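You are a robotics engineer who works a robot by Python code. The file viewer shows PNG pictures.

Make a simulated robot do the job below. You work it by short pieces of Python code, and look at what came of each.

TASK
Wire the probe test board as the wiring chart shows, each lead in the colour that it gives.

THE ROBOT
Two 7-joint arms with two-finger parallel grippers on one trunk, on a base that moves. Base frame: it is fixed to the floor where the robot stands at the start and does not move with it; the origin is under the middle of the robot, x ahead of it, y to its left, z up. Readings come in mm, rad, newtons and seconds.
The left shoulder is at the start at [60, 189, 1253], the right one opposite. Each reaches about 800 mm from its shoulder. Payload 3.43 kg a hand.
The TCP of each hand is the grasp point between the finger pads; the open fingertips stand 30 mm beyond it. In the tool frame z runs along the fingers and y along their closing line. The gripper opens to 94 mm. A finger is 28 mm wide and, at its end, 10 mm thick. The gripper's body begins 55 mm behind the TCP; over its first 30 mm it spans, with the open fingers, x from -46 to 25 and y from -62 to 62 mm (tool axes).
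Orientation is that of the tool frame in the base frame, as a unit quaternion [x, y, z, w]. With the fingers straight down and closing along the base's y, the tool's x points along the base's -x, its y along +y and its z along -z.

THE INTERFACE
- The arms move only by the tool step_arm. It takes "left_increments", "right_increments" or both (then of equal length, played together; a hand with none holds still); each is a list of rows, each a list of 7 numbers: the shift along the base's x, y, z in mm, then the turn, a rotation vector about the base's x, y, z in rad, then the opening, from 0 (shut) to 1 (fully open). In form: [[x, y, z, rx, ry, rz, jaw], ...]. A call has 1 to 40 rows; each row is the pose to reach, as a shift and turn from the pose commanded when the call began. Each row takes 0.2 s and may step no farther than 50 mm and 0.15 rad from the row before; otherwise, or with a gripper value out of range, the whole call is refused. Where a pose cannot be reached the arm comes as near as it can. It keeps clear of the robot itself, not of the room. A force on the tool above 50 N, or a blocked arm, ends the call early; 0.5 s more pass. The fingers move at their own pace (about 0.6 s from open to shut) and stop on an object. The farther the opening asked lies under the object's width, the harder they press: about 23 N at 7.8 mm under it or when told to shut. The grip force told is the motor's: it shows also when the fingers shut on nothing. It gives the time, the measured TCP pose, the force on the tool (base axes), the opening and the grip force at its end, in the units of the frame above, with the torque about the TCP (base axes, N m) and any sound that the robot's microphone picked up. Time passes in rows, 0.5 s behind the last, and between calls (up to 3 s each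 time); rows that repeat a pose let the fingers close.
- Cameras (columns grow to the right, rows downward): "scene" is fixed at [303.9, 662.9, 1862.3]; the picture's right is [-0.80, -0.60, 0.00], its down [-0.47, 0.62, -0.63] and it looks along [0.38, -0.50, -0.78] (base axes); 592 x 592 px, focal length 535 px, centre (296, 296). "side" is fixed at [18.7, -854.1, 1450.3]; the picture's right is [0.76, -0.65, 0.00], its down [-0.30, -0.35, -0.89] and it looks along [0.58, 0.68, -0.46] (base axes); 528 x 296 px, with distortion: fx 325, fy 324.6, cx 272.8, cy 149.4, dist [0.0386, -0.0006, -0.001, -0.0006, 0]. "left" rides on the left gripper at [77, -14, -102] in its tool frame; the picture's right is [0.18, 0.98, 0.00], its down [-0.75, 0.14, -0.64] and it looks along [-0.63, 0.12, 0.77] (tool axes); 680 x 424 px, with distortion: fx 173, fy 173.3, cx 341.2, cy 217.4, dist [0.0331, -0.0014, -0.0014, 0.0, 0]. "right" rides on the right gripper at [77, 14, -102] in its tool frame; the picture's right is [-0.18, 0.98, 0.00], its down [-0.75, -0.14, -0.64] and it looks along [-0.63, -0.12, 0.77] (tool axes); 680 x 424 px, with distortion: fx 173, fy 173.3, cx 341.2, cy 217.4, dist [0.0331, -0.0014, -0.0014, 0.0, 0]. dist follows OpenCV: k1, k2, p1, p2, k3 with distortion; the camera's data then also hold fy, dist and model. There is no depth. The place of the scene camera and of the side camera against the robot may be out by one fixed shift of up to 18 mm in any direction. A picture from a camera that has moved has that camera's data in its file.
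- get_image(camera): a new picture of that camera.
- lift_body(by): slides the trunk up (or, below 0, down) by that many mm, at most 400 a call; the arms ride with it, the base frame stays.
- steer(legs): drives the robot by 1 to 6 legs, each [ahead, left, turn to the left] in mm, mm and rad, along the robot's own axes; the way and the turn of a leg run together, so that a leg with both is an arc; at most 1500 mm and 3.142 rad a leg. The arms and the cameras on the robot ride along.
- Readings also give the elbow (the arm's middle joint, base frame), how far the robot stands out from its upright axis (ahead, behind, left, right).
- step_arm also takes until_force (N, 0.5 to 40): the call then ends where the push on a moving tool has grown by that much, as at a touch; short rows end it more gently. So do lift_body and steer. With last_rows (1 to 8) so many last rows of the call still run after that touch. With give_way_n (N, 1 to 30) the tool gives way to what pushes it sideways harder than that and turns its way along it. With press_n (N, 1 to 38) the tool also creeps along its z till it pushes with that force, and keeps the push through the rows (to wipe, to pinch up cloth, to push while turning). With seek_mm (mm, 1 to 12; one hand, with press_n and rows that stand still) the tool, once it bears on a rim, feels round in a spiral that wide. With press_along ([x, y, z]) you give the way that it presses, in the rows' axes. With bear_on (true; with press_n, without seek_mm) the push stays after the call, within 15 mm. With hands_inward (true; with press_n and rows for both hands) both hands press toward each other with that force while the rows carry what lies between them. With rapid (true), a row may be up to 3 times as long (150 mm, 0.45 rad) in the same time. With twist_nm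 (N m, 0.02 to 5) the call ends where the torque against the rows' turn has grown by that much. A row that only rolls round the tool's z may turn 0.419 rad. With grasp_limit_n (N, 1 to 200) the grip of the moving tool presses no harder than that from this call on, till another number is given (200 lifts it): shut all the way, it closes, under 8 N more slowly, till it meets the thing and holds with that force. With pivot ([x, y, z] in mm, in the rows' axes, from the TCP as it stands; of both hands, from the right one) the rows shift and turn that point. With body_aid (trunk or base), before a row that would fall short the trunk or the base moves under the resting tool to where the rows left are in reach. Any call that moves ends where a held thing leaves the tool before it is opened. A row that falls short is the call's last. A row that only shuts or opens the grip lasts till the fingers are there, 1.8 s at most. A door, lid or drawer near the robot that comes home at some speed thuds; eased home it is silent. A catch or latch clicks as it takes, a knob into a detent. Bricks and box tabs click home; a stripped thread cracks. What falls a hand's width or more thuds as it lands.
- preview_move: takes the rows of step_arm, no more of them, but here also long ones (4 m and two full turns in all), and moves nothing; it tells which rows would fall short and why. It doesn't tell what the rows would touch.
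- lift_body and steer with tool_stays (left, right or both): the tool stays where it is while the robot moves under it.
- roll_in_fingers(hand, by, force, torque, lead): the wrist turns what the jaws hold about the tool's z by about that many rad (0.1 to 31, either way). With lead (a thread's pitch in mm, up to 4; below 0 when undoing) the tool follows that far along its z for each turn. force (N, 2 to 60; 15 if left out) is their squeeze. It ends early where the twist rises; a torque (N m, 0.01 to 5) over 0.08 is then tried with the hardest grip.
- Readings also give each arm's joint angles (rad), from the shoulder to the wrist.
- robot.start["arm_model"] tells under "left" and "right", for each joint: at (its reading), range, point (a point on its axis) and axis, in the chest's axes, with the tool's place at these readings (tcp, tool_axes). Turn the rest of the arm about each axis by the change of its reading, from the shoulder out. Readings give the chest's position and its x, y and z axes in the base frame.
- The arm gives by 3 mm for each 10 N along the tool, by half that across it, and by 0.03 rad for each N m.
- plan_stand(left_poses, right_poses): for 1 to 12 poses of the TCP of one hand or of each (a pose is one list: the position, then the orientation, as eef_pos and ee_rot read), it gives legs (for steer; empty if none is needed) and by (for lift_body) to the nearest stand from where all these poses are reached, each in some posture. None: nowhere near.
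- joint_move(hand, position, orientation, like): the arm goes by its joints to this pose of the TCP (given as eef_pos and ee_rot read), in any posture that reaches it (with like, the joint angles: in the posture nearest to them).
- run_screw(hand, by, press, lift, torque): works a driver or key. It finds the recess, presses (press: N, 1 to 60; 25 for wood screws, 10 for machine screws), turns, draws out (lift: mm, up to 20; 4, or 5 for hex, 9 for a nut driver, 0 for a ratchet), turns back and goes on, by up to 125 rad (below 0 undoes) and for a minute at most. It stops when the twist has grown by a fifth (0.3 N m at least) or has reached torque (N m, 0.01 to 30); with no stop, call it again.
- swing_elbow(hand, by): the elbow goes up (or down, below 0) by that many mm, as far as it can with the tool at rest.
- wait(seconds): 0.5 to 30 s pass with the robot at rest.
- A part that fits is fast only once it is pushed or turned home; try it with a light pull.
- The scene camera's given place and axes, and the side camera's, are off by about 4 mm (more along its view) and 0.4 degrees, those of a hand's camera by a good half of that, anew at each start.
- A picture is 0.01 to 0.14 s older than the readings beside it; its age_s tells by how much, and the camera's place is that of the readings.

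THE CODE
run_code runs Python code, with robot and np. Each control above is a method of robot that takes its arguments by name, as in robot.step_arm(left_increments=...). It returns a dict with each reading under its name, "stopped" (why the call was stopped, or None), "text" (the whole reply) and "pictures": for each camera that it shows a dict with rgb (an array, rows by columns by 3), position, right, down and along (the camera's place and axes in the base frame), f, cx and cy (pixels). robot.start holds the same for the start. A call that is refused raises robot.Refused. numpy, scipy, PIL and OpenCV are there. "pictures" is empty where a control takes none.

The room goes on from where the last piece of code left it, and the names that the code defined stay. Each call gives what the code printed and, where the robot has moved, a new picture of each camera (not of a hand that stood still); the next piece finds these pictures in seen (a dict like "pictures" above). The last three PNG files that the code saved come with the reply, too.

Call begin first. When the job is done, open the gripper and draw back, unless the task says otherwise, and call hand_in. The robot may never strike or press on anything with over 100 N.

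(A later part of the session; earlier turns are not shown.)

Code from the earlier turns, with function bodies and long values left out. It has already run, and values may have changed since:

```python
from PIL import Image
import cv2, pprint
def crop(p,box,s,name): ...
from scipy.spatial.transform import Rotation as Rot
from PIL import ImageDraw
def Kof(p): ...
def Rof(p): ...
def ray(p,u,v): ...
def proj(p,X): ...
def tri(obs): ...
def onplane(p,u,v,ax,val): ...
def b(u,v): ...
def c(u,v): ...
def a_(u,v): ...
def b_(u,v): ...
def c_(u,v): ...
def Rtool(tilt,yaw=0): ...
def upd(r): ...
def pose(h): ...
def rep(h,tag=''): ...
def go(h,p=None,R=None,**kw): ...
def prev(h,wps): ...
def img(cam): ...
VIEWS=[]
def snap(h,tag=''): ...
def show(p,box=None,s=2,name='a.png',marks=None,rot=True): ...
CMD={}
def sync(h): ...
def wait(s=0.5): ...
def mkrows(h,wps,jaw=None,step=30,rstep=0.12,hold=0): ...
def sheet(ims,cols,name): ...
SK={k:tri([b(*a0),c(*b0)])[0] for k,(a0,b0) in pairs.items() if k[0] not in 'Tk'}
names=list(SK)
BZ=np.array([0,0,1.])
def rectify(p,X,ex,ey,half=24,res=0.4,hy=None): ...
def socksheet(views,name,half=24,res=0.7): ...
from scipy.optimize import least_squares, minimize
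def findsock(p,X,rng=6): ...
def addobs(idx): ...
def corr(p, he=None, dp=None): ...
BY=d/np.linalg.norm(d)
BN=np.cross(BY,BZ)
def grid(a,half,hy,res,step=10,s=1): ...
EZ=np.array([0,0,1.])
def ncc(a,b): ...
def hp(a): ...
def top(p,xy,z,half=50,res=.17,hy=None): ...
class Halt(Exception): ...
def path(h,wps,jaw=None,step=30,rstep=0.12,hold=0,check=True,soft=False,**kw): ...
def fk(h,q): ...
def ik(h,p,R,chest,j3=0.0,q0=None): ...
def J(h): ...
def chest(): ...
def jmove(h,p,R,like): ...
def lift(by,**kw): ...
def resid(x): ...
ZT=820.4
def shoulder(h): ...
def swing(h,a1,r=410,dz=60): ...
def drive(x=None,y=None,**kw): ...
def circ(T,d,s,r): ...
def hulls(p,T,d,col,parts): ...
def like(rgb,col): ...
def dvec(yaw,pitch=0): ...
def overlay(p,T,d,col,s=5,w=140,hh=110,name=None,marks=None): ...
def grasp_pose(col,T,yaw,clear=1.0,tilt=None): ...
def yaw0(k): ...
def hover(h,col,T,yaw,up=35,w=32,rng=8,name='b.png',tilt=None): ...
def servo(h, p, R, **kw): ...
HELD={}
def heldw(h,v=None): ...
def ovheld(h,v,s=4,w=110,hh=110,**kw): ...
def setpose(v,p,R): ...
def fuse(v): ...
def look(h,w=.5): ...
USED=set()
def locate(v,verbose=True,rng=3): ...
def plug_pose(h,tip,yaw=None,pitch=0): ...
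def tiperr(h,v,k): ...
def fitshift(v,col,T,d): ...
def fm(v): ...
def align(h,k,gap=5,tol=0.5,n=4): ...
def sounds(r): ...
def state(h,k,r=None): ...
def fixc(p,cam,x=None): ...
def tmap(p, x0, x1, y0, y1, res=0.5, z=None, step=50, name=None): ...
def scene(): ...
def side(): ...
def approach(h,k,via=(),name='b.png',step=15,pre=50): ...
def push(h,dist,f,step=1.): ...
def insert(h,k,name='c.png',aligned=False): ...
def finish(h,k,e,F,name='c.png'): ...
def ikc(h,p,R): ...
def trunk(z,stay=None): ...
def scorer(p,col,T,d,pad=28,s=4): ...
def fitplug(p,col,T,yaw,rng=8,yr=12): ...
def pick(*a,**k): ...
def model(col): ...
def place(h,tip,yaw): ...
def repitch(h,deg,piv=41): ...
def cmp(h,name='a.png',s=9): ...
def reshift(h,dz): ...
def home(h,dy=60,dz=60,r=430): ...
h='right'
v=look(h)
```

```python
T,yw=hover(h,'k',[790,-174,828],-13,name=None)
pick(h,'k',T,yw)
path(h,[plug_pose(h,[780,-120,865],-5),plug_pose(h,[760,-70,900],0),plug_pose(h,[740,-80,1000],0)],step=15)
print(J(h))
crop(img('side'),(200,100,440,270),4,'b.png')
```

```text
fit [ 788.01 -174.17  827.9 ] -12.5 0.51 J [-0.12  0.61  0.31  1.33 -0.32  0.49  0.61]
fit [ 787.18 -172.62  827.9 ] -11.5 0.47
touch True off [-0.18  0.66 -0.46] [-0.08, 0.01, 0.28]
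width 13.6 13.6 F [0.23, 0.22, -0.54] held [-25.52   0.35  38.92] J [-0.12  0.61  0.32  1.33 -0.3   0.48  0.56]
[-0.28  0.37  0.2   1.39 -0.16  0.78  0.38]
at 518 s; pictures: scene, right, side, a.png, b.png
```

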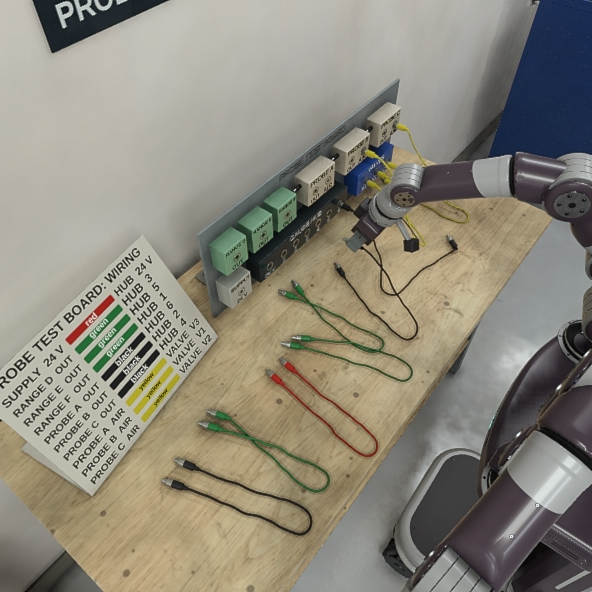

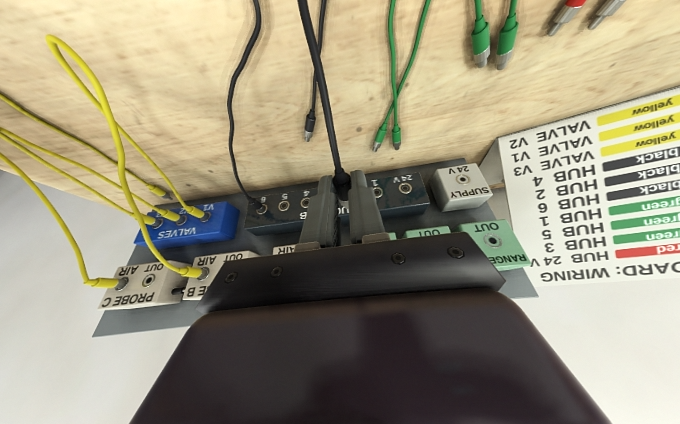

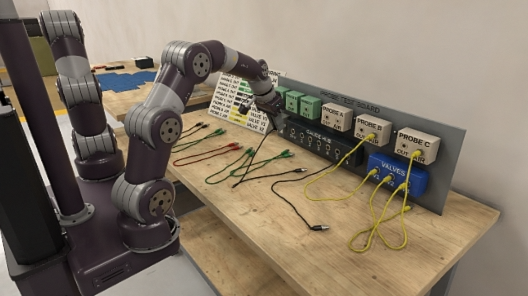

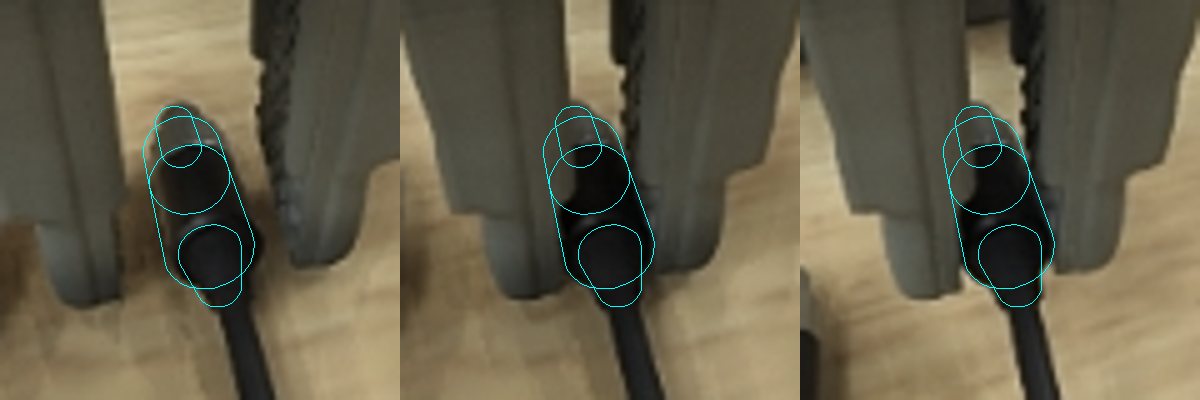

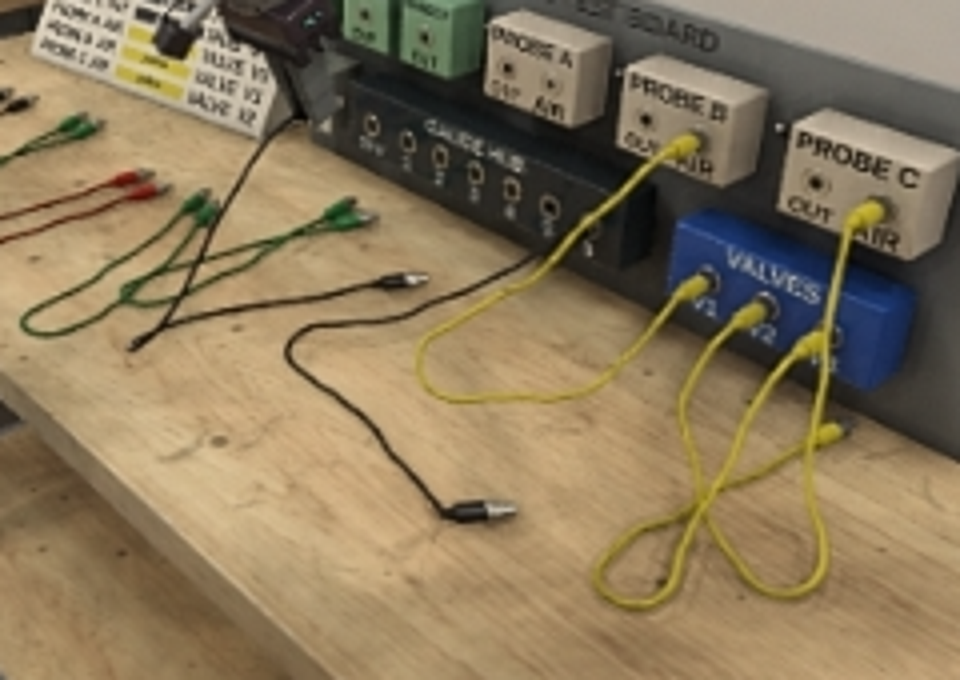

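```python
trunk(1060)
drive(y=-230)
swing('left',0,dz=0)
h='left'
go(h,[700,-90,940],Rtool(22,-10),step=30);v=look(h);print(J(h),J('right'),heldw('right')[0])
tmap(v,640,880,-250,40,.4,ZT+7.5,20,'a.png')
```

```text
base [134.5, -223.6, 0.0]
[-0.1   0.46  0.32  1.54  0.07  0.44 -0.13] [-0.29  0.37  0.18  1.41 -0.17  0.76  0.39] [ 740.31 -288.95 1040.69]
at 529 s; pictures: scene, right, left, side, a.png
```

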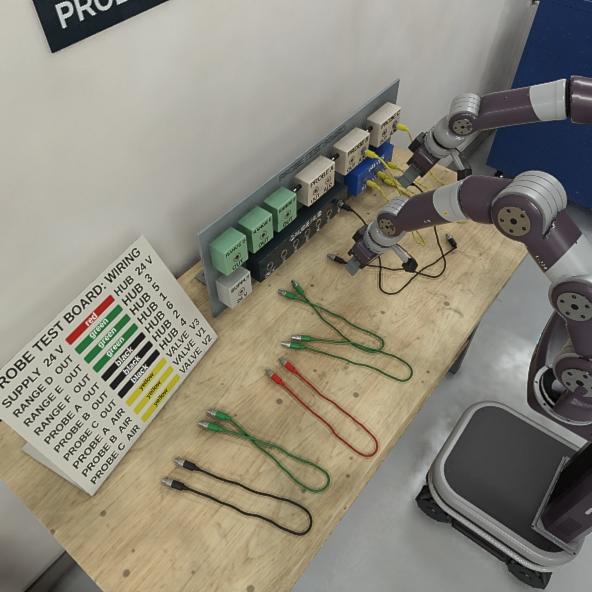

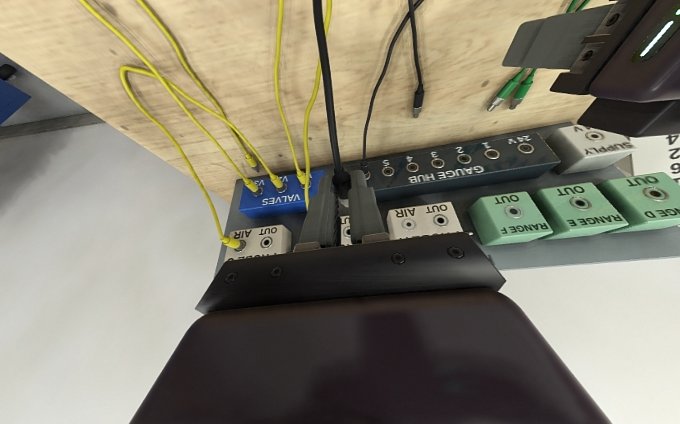

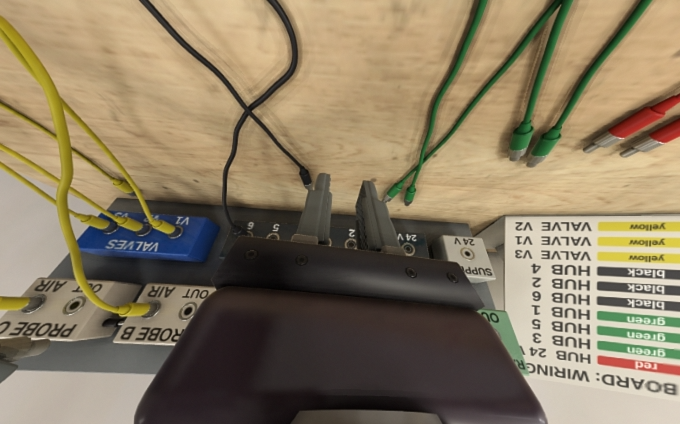

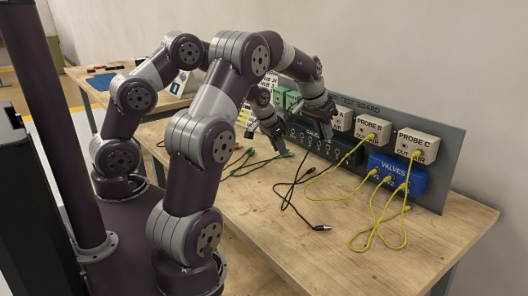

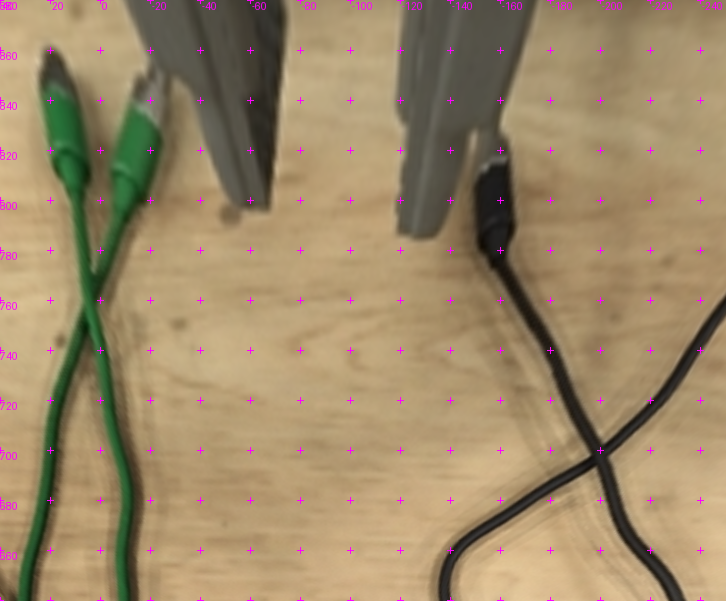

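```python
go('right',CMD['right'][0]+[0,-70,10],step=20)
drive(x=150,y=-290,tool_stays='both')
go(h,[750,-140,915],Rtool(25,0),step=25);v=look(h)
T,yw,q=fitplug(v,'k',[828,-160],0,16,15);print(T,yw,q)
overlay(v,T,dvec(yw),'k',s=4,w=200,hh=130,name='c.png')
if q>.3:
    T,yw=hover(h,'k',T,yw,name=None)
    pick(h,'k',T,yw)
    approach(h,'H4',[plug_pose(h,[815,-165,890])],pre=45)
    print(prev(h,[plug_pose(h,SK['H4']+BN*24)]))
```

```text
base [151.1, -292.6, -0.002]
[ 826.76 -156.45  827.9 ] 2.7982221215800176 0.4
fit [ 827.08 -154.61  827.9 ] 4.0 0.34 J [-0.12  0.75  0.28  1.26 -0.18  0.42  0.32]
fit [ 827.58 -155.58  827.9 ] 4.0 0.35
touch True off [-0.8   0.72 -0.21] [-0.36, 0.28, 0.46]
width 13.4 13.4 F [0.21, -0.04, -0.21] held [-26.45   0.    39.24] J [-0.12  0.76  0.28  1.24 -0.19  0.43  0.35]
locate ['D', 'E', 'Bo', 'S', 'H24', 'H1', 'H2', 'H5'] [-0.63  0.14 -0.56] res 0.25
(array([-19.47,  -0.39,  -1.05]), array([0.12, 0.24])) J [-0.12  0.81  0.18  1.12 -0.07  0.59  0.14] F [-0.11, 0.02, -0.12] w 13.4
every row is in reach
at 548 s; pictures: scene, right, left, side, c.png, a.png, b.png
```

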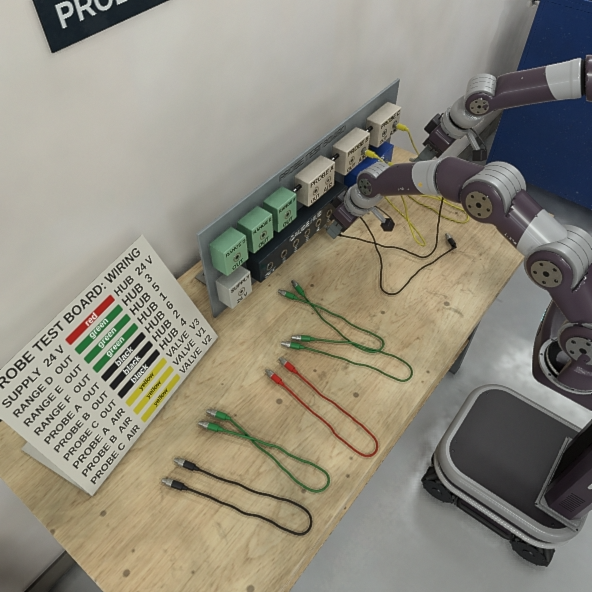

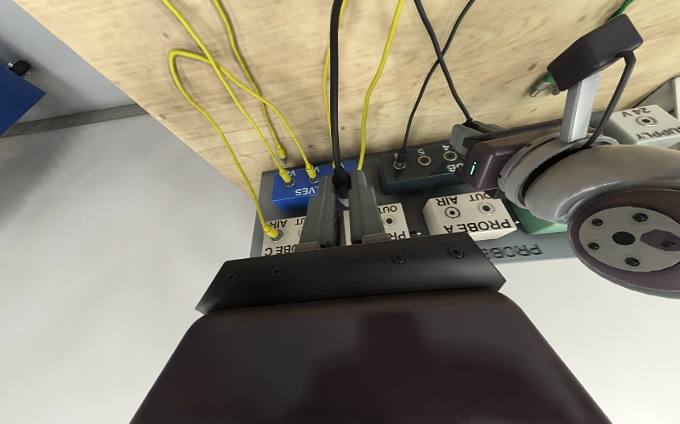

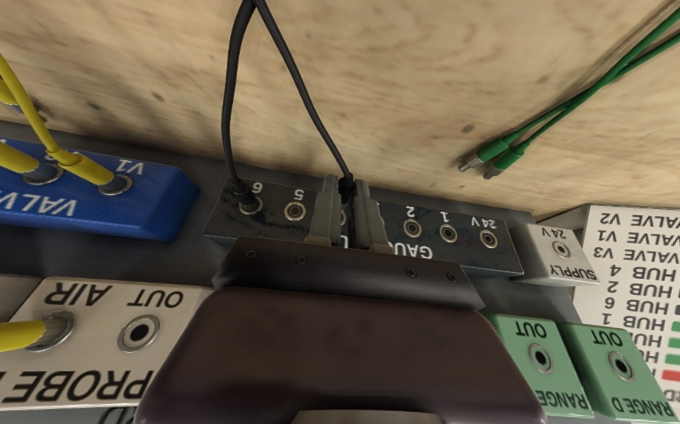

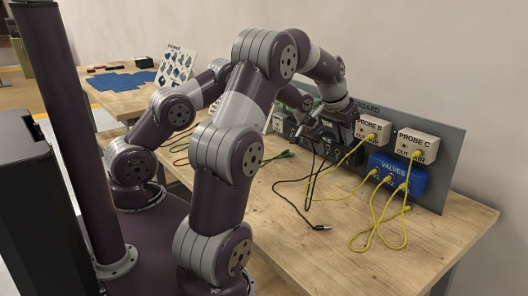

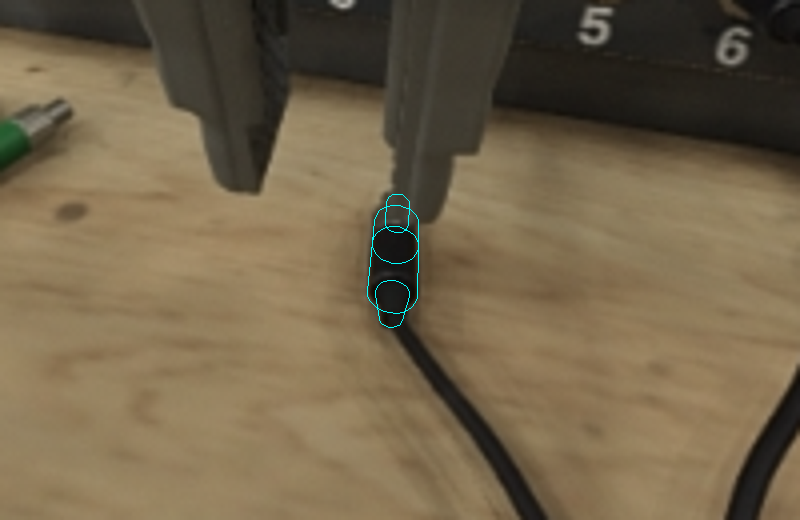

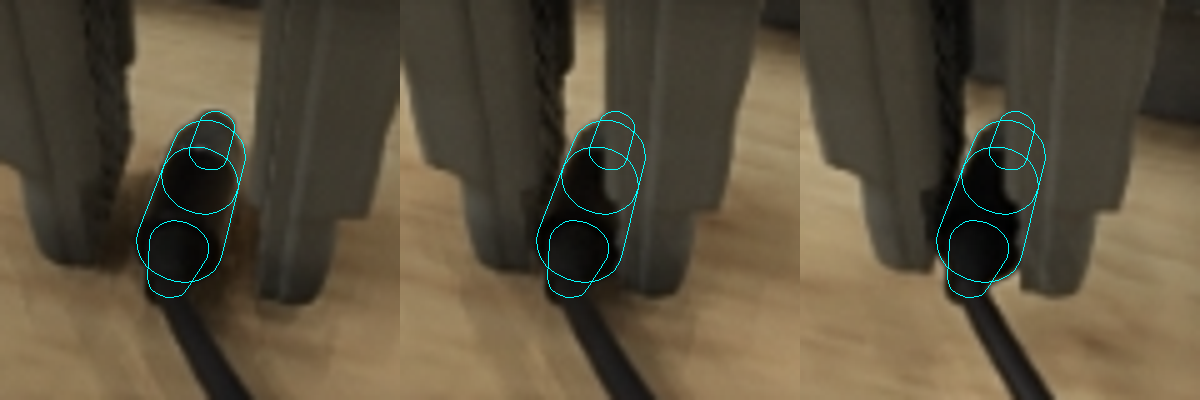

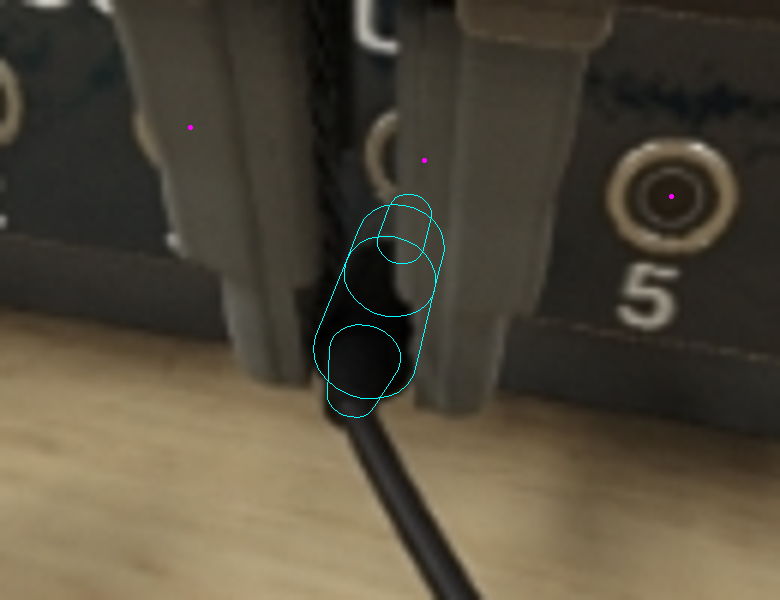

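```python
insert('left','H4',name='c.png')
path('left',[(CMD['left'][0]+[-60,0,60],Rtool(28)),home('left',100,20)],step=30)
trunk(1170,'right')
h='right'
def cmp(h,name='a.png',s=9):
    box=(318,160,368,220);ims=[]
    for x in (HELD[h]['v'],VIEWS[-1]):
        a=(255*(x['rgb']/255.)**0.6).astype('u1');im=show({'rgb':a},box,s,None);d=ImageDraw.Draw(im)
        for y in range(0,60,5): d.line((0,y*s,12,y*s),fill=(255,0,255));d.line((50*s-12,y*s,50*s,y*s),fill=(255,0,255))
        ims.append(im)
    sheet(ims,2,name)
approach(h,'Co',[plug_pose(h,[760,-450,1050])]);cmp(h)
print(prev(h,[plug_pose(h,SK['Co']+BN*24)]))
```

```text
err [-19.43  -0.37  -1.07] ang [0.13 0.23]
err [-5.19  0.41 -0.53] ang [0.13 0.24]
first [-0.38 -0.1   0.75] [ 0.01 -0.21  0.15] []
Traceback (most recent call last):
  File "code58", line 2, in <module>
    insert('left','H4',name='c.png')
    ~~~~~~^^^^^^^^^^^^^^^^^^^^^^^^^^
  File "code27", line 36, in insert
    ovheld(h,v,s=6,w=130,hh=100,name=name,marks=proj(v,[SK[k] for k in names]));raise Halt('not in the hole')
                                                                                ^^^^^^^^^^^^^^^^^^^^^^^^^^^^^
Halt: not in the hole
at 553 s; pictures: scene, left, side, c.png
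```

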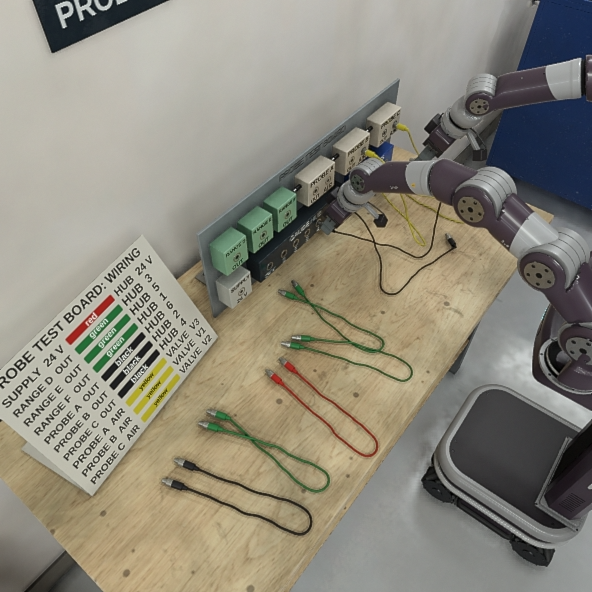

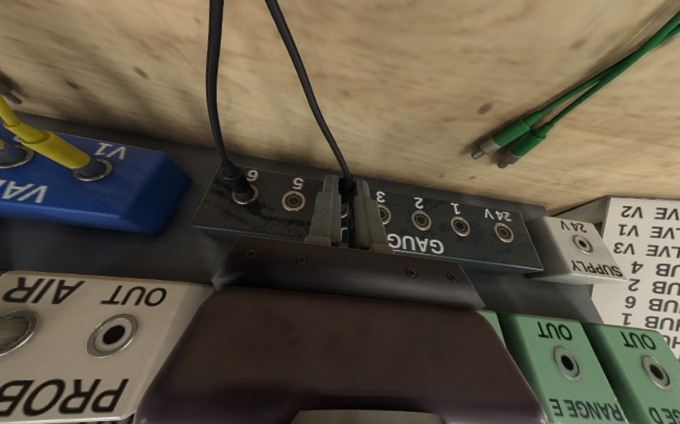

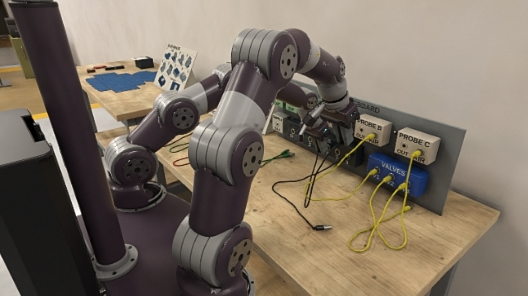

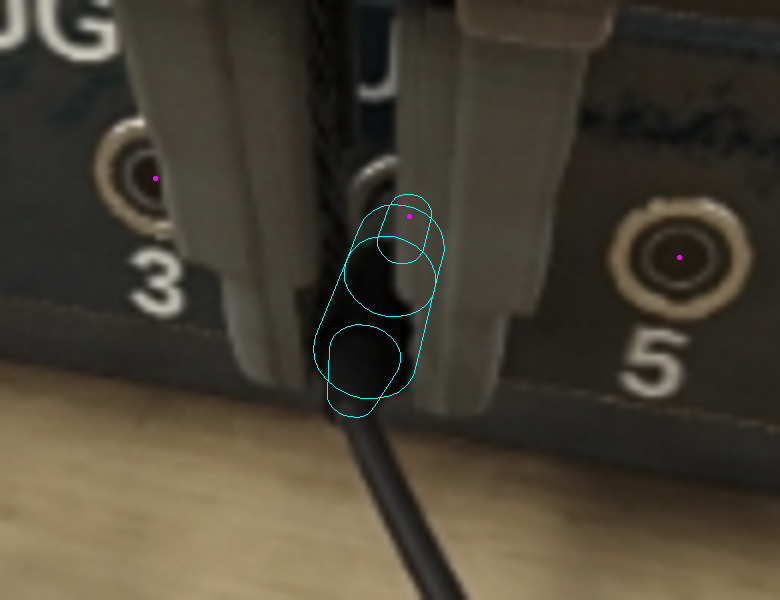

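```python
def align(h,k,gap=3,tol=0.5,n=4,off=(0,0)):
    for i in range(n):
        v=locate(look(h),False);e,a=tiperr(h,v,k);e=e-[0,*off]
        if abs(e[0]+gap)<1.3 and np.hypot(e[1],e[2])<tol: break
        if i==n-1: break
        pc,Rc=CMD[h];g=1 if i==0 else .7
        go(h,pc-BN*(e[0]+gap)*g-(BY*e[1]+EZ*e[2])*g,step=6,hold=2,check=False)
    print('aligned',e,i)
    return v,e
def insert(h,k,name='c.png',offs=((0,0),(0,-1),(0,1)),gap=3):
    col=HELD[h]['col'];snd=[]
    for off in offs:
        align(h,k,gap=gap,tol=0.6,n=5,off=off)
        r=push(h,20,6,.8);snd+=sounds(r);wait(.5);v,e,F=state(h,k);print('first',off,e,F,snd)
        if e[0]>=2.5 or snd: break
        go(h,CMD[h][0]-BN*3.5,step=3,hold=1,check=False)
    else:
        ovheld(h,v,s=6,w=130,hh=100,name='c.png',marks=proj(v,[SK[k] for k in names]));raise Halt('not in the hole')
    r=push(h,20,19);snd+=sounds(r);wait(.5);v,e,F=state(h,k);print('home',e,F,snd,bool(r['stopped']))
    if not any('snap' in s or 'click' in s for s in snd):
        ovheld(h,v,s=6,w=130,hh=100,name='c.png',marks=proj(v,[SK[k] for k in names]));raise Halt('no snap')
    finish(h,k,e,F,name)
def cmp(h,name='a.png',s=9):
    box=(318,160,368,220);ims=[]
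    for x in (HELD[h]['v'],VIEWS[-1]):
        a=(255*(x['rgb']/255.)**0.6).astype('u1');im=show({'rgb':a},box,s,None);d=ImageDraw.Draw(im)
        for y in range(0,60,5): d.line((0,y*s,12,y*s),fill=(255,0,255));d.line((50*s-12,y*s,50*s,y*s),fill=(255,0,255))
        ims.append(im)
    sheet(ims,2,name)
go('left',CMD['left'][0]-BN*3,step=3,hold=1,check=False)
insert('left','H4',offs=((0,-.6),(0,-1.6),(.8,-.6),(-.8,-.6)))
path('left',[(CMD['left'][0]+[-60,0,60],Rtool(28)),home('left',100,20)],step=30)
trunk(1170,'right')
h='right'
approach(h,'Co',[plug_pose(h,[760,-450,1050])]);cmp(h)
print(prev(h,[plug_pose(h,SK['Co']+BN*24)]))
```

```text
aligned [-2.6   0.15 -0.28] 1
first (0, -0.6) [ 4.11 -0.19  0.33] [-2.27  1.24  2.36] []
home [ 9.9  -0.18  0.25] [-7.1   0.87  3.03] ['heard: snap'] True
pull [ 9.89 -0.15  0.31] [2.6  0.89 0.49] []
again [ 9.9  -0.14  0.29] [-2.53  0.97  1.5 ] []
released H4 []
locate ['Aa', 'Bo', 'H3', 'H5'] [-0.07 -0.02 -0.39] res 0.125
(array([-19.28,   0.45,   0.34]), array([0.27, 0.07])) J [-0.06  0.76  0.2   1.16 -0.06  0.59  0.13] F [0.25, 0.08, -0.19] w 13.6
every row is in reach
at 581 s; pictures: scene, right, left, side, c.png, b.png, a.png
```

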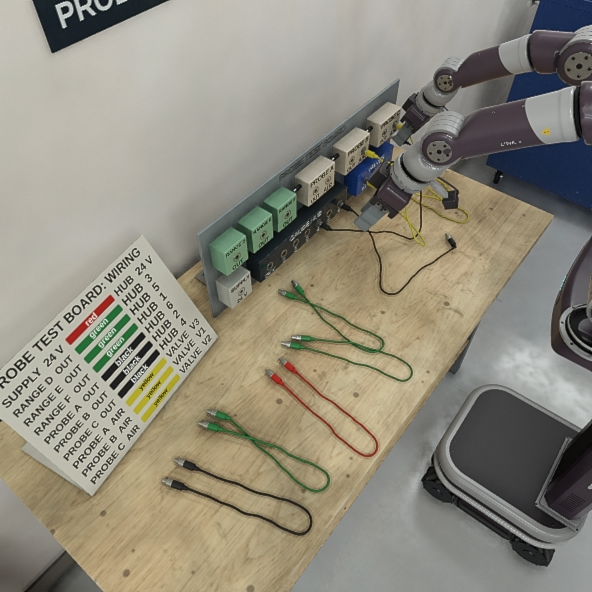

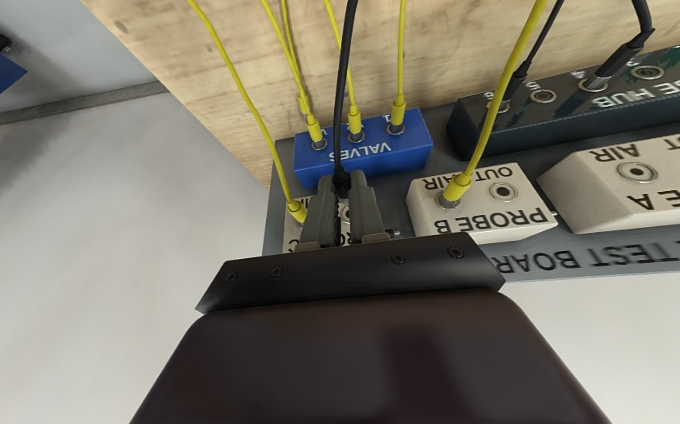

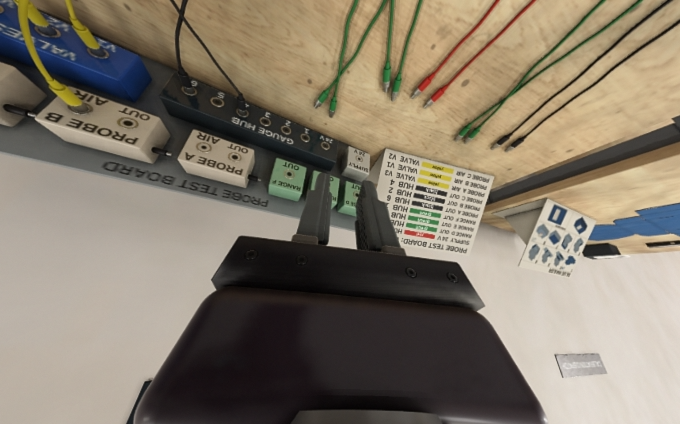

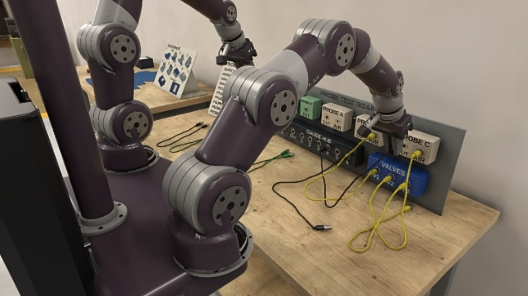

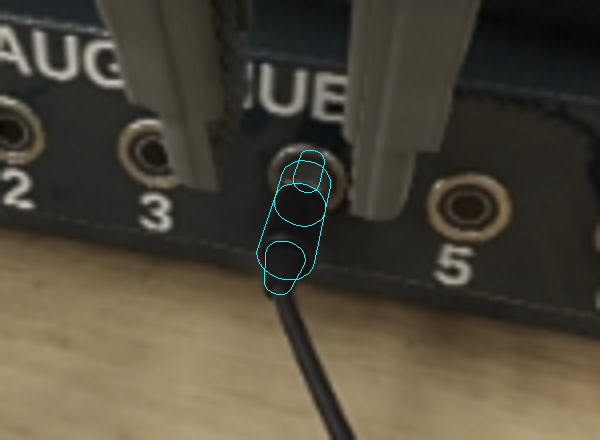

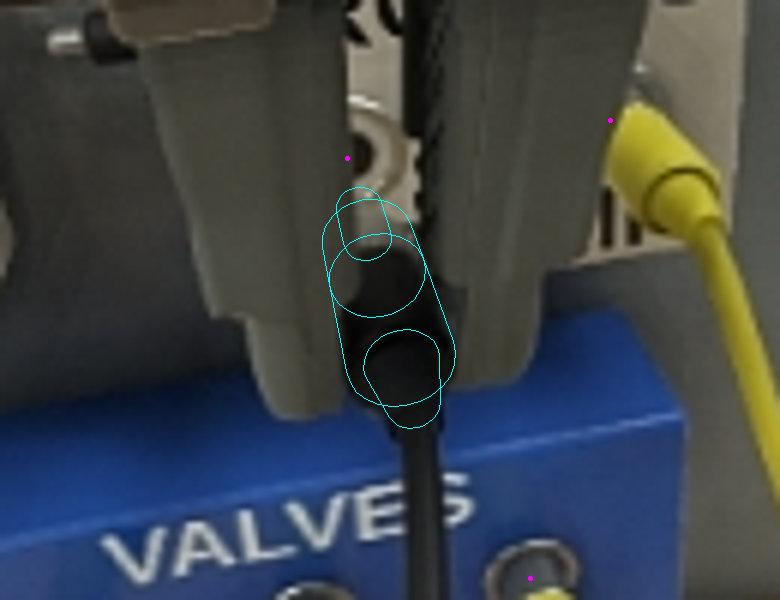

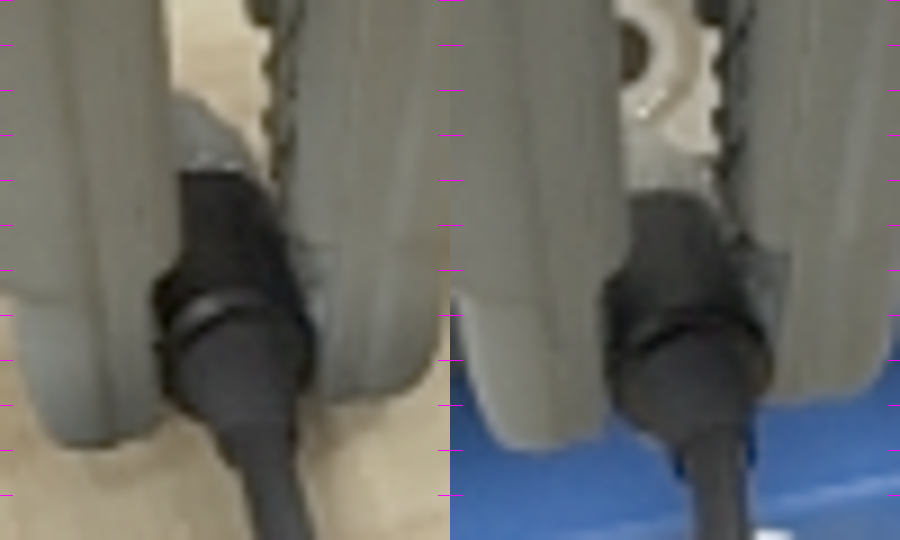

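```python
reshift(h,-1.1);repitch(h,2.4)
go(h,*plug_pose(h,SK['Co']-BN*8),step=6,hold=1)
insert(h,'Co')
path(h,[(CMD[h][0]+[-60,0,50],Rtool(28)),home(h,40,0)],step=30)
wait(.5)
tmap(scene(),420,900,-680,560,1.0,ZT+4,50,'a.png')
crop(img('side'),(200,100,440,270),4,'b.png')
```

```text
aligned [-4.13 -0.13 -0.1 ] 3
first (0, 0) [ 6.5   0.12 -0.43] [-1.51 -2.11  0.55] []
home [12.64  0.18 -0.98] [-7.19 -2.15  0.95] ['heard: snap'] True
pull [12.92  0.48 -0.84] [ 3.61 -4.18 -2.02] []
again [12.18 -0.08 -0.66] [-1.89  0.83 -0.12] []
released Co []
at 606 s; pictures: scene, right, side, c.png, a.png, b.png
```

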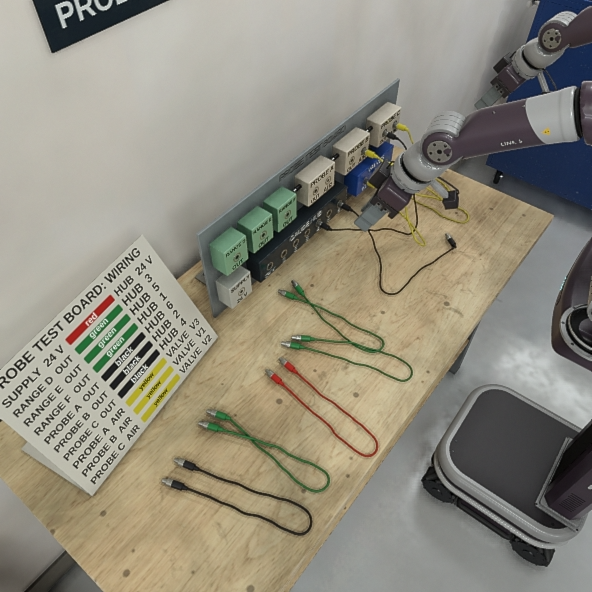

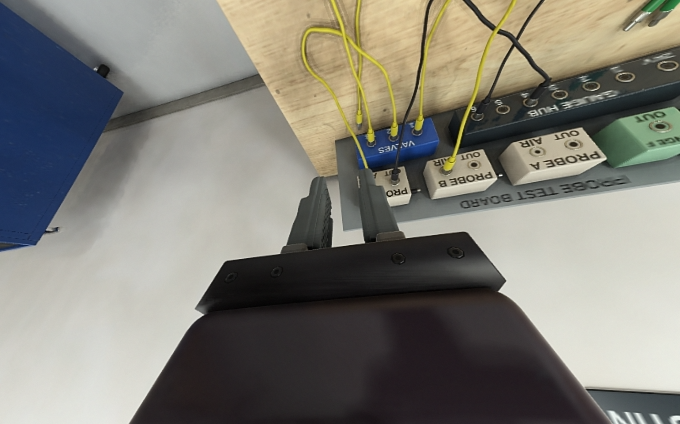

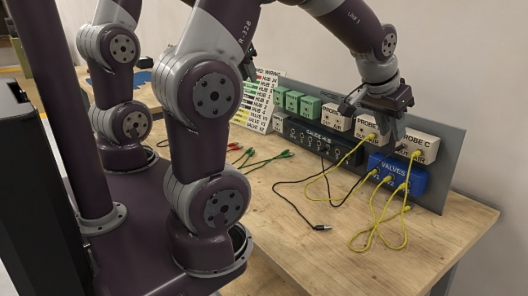

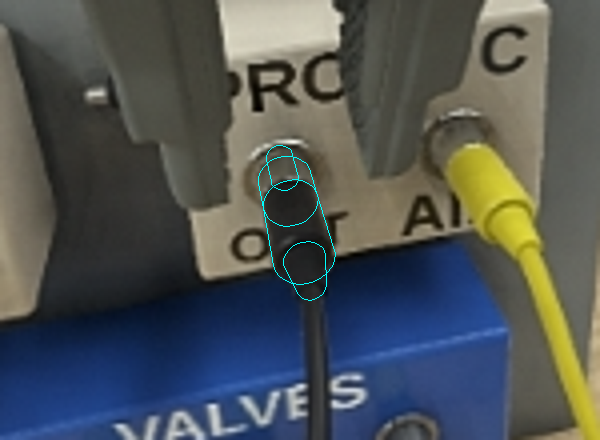

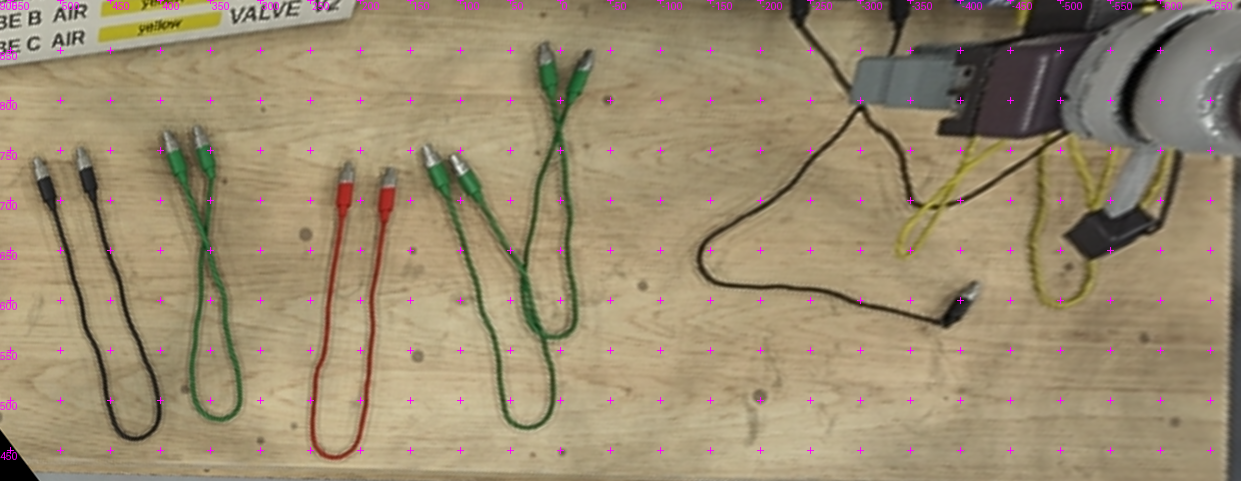

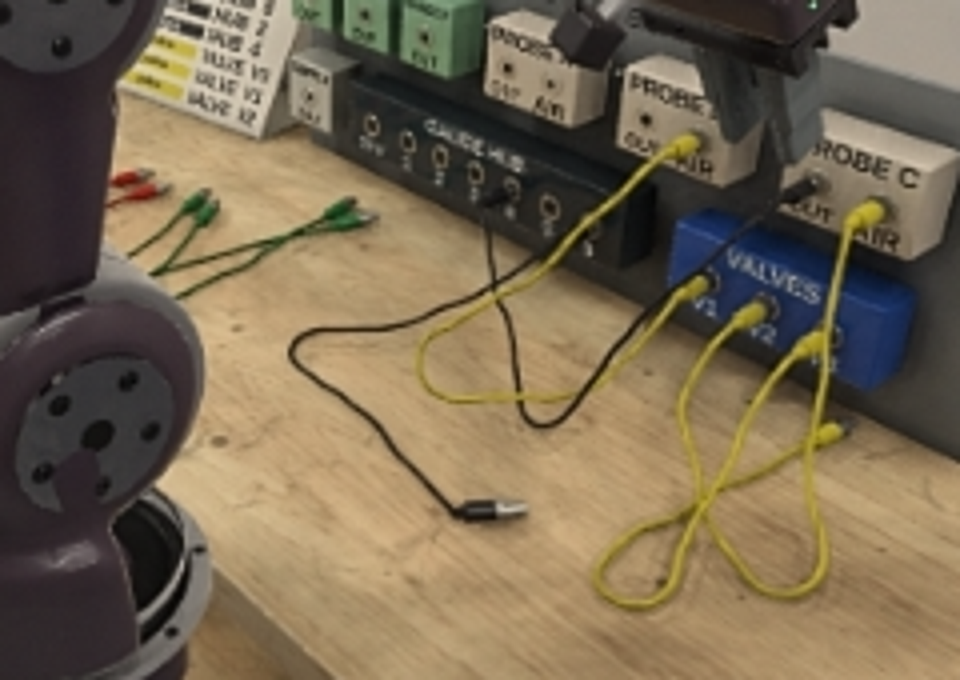

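```python
LM=[]
def gray(a): return a.astype('f4').mean(2)
_used=set(USED);USED.clear()
base_views=[locate(fuse(v),False) for v in VIEWS[:10]+VIEWS[14:18]]
USED.update(_used)
def inpic(v,X):
    Xc=(X-v['position'])@Rof(v)
    if Xc[2]<20 or abs(Xc[0]/Xc[2])>2.0: return False
    uv=proj(v,X);return 25<uv[0]<655 and 25<uv[1]<400
cands=[(k+'_lab',SK[k]-EZ*22) for k in names]+[(k+'_top',SK[k]+EZ*26) for k in ['D','E','F','Ao','Aa','Bo','Ba','Co','Ca','S','H2','H3','H4','V2']]
ims=[]
for nm,X in cands:
    ps=[]
    for v in base_views:
        if inpic(v,X):
            g=gray(rectify(v,X,-BY,-BZ,16,.5,9));ps.append((np.linalg.norm(X-v['position']),g))
    # keep the views that agree with each other (not hidden by the hand)
    best=max(([g for d,g in ps if ncc(g,g0)>.8] for d0,g0 in ps),key=len)
    if len(best)>=3:
        m=np.mean([(g-g.mean())/g.std() for g in best],0).astype('f4');LM.append((nm,X,m))
        ims.append(Image.fromarray(np.clip(128+50*m,0,255).astype('u1')).convert('RGB').resize((130,74)))
sheet(ims,10,'a.png');print(len(LM),len(cands))
def findlm(v,X,m,rng=4):
    g=gray(rectify(v,X,-BY,-BZ,16+rng,.5,9+rng));s=cv2.matchTemplate(g,m,cv2.TM_CCOEFF_NORMED)
    j,i=np.unravel_index(np.argmax(s),s.shape)
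    if min(i,j)==0 or i==s.shape[1]-1 or j==s.shape[0]-1: return None,0
    sub=lambda a,b_,c_:(a-c_)/(2*(a-2*b_+c_))
    x=(i+sub(*s[j,i-1:i+2]))*.5-rng;y=(j+sub(*s[j-1:j+2,i]))*.5-rng
    return proj(v,X-BY*x-BZ*y),s[j,i]
def locate(v,verbose=True,rng=3,socks=True):
    ob=[]
    for k in names:
        if k in USED or not socks or not inpic(v,SK[k]): continue
        uv,s,Y=findsock(v,SK[k],rng)
        if s>0.6 and np.linalg.norm(Y-SK[k])<rng+2: ob.append((k,SK[k],uv))
    for nm,X,m in LM:
        if not inpic(v,X): continue
        uv,s=findlm(v,X,m)
        if s>0.8: ob.append((nm,X,uv))
    if not ob: print('no landmarks');return v
    def mk(x): return setpose(v,v['tcp']+x[:3],Rot.from_rotvec(x[3:])*v['Rt'])
    XX=np.array([o_[1] for o_ in ob]);UU=np.array([o_[2] for o_ in ob])
    def f(x): return np.r_[np.ravel(proj(mk(x),XX)-UU)/.25,x[:3]/1.0,x[3:]/.002]
    o=least_squares(f,np.zeros(6),loss='soft_l1',x_scale=[1,1,1,.002,.002,.002])
    if verbose: print('locate',len(ob),o.x[:3],'rms',np.sqrt(np.mean(o.fun[:-6]**2)).round(1)*.25)
    return mk(o.x)
for i in (-3,-12,-30):
    v=fuse(VIEWS[i]);locate(v);locate(v,socks=False)
drive(x=140,y=470);trunk(1000)
h='left'
go('right',*home('right',0,20),step=25)
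T,yw=hover(h,'k',[741,523,828],20)
```

```text
34 34
locate 9 [-0.98  0.96 -0.92] rms 0.375
locate 7 [-1.02  0.89 -0.92] rms 0.2
locate 29 [-1.   -0.14  0.54] rms 0.225
locate 20 [-1.07 -0.02  0.58] rms 0.225
locate 17 [-0.09  0.55  0.64] rms 0.125
locate 13 [-0.15  0.46  0.63] rms 0.1
base [135.5, 474.7, 0.014]
fit [739.28 523.62 827.9 ] 18.5 0.55 J [-0.41  0.56  0.31  1.34 -0.49  0.66  1.1 ]
at 619 s; pictures: scene, right, left, side, a.png, b.png
```

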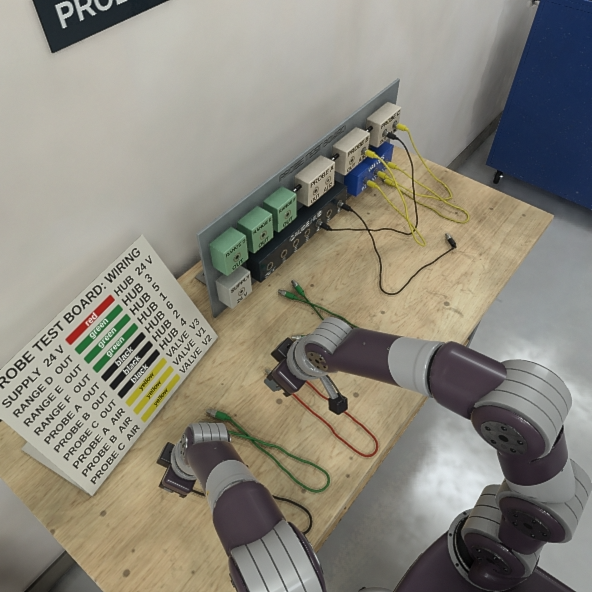

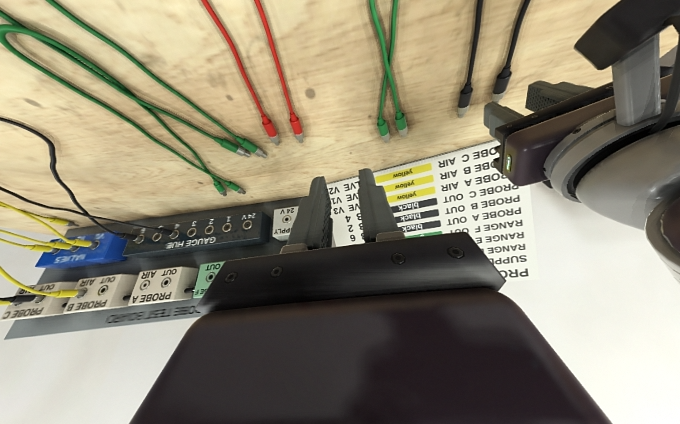

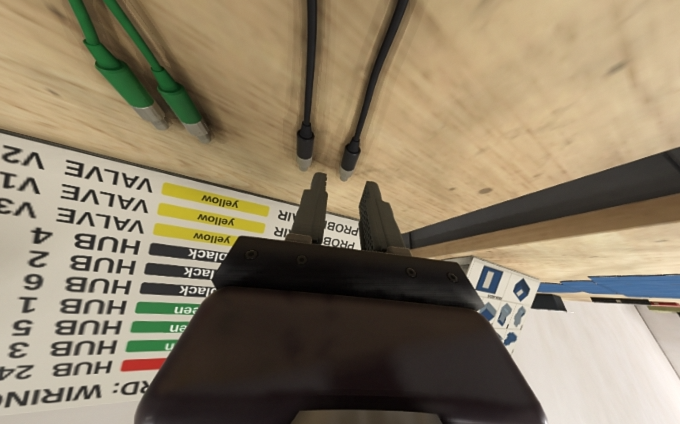

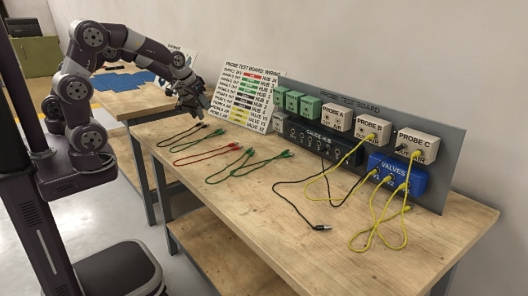

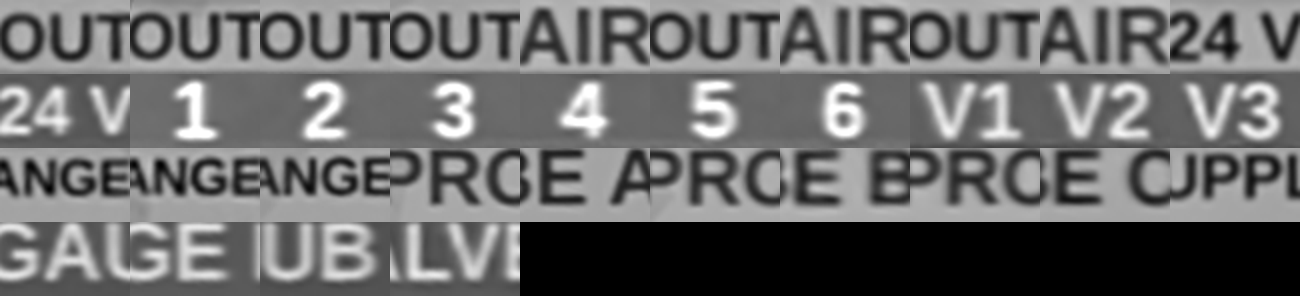

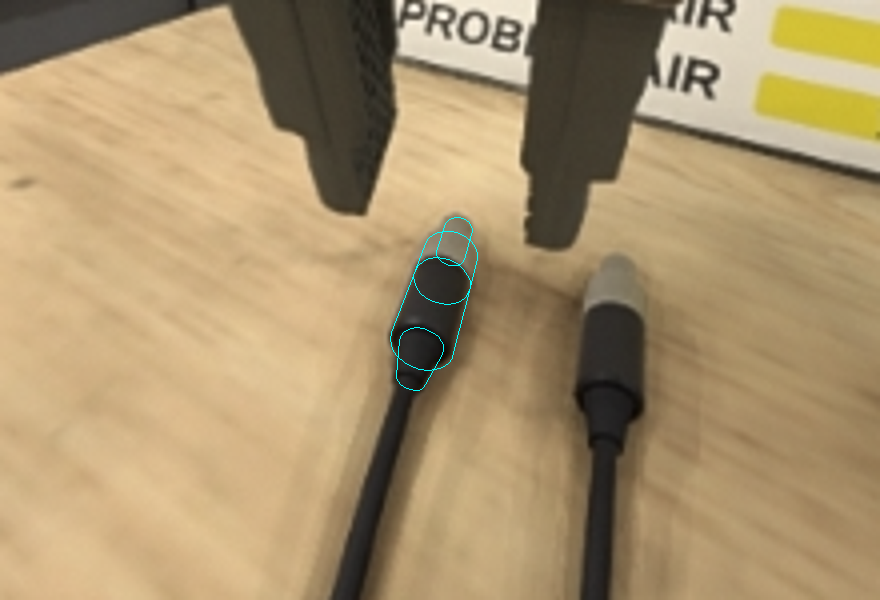

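```python
pick('left','k',T,yw,name=None)
path('left',[plug_pose('left',[720,560,890],15),plug_pose('left',[690,715,960],10)],step=20)
h='right'
go(h,[690,470,925],Rtool(25,12),step=30);v=look(h);print(J(h))
tmap(v,640,860,380,640,.4,ZT+7.5,20,'a.png')
```

```text
fit [740.94 524.47 827.9 ] 18.8 0.56
touch True off [-1.4  -1.31 -1.12] [0.11, -0.27, 0.08]
width 13.3 13.3 F [0.42, -0.24, -0.54] held [-26.25   0.    39.34] J [-0.41  0.55  0.33  1.35 -0.5   0.64  1.1 ]
[-0.38  0.43  0.31  1.44 -0.14  0.53  0.28]
at 635 s; pictures: scene, right, left, side, a.png
```

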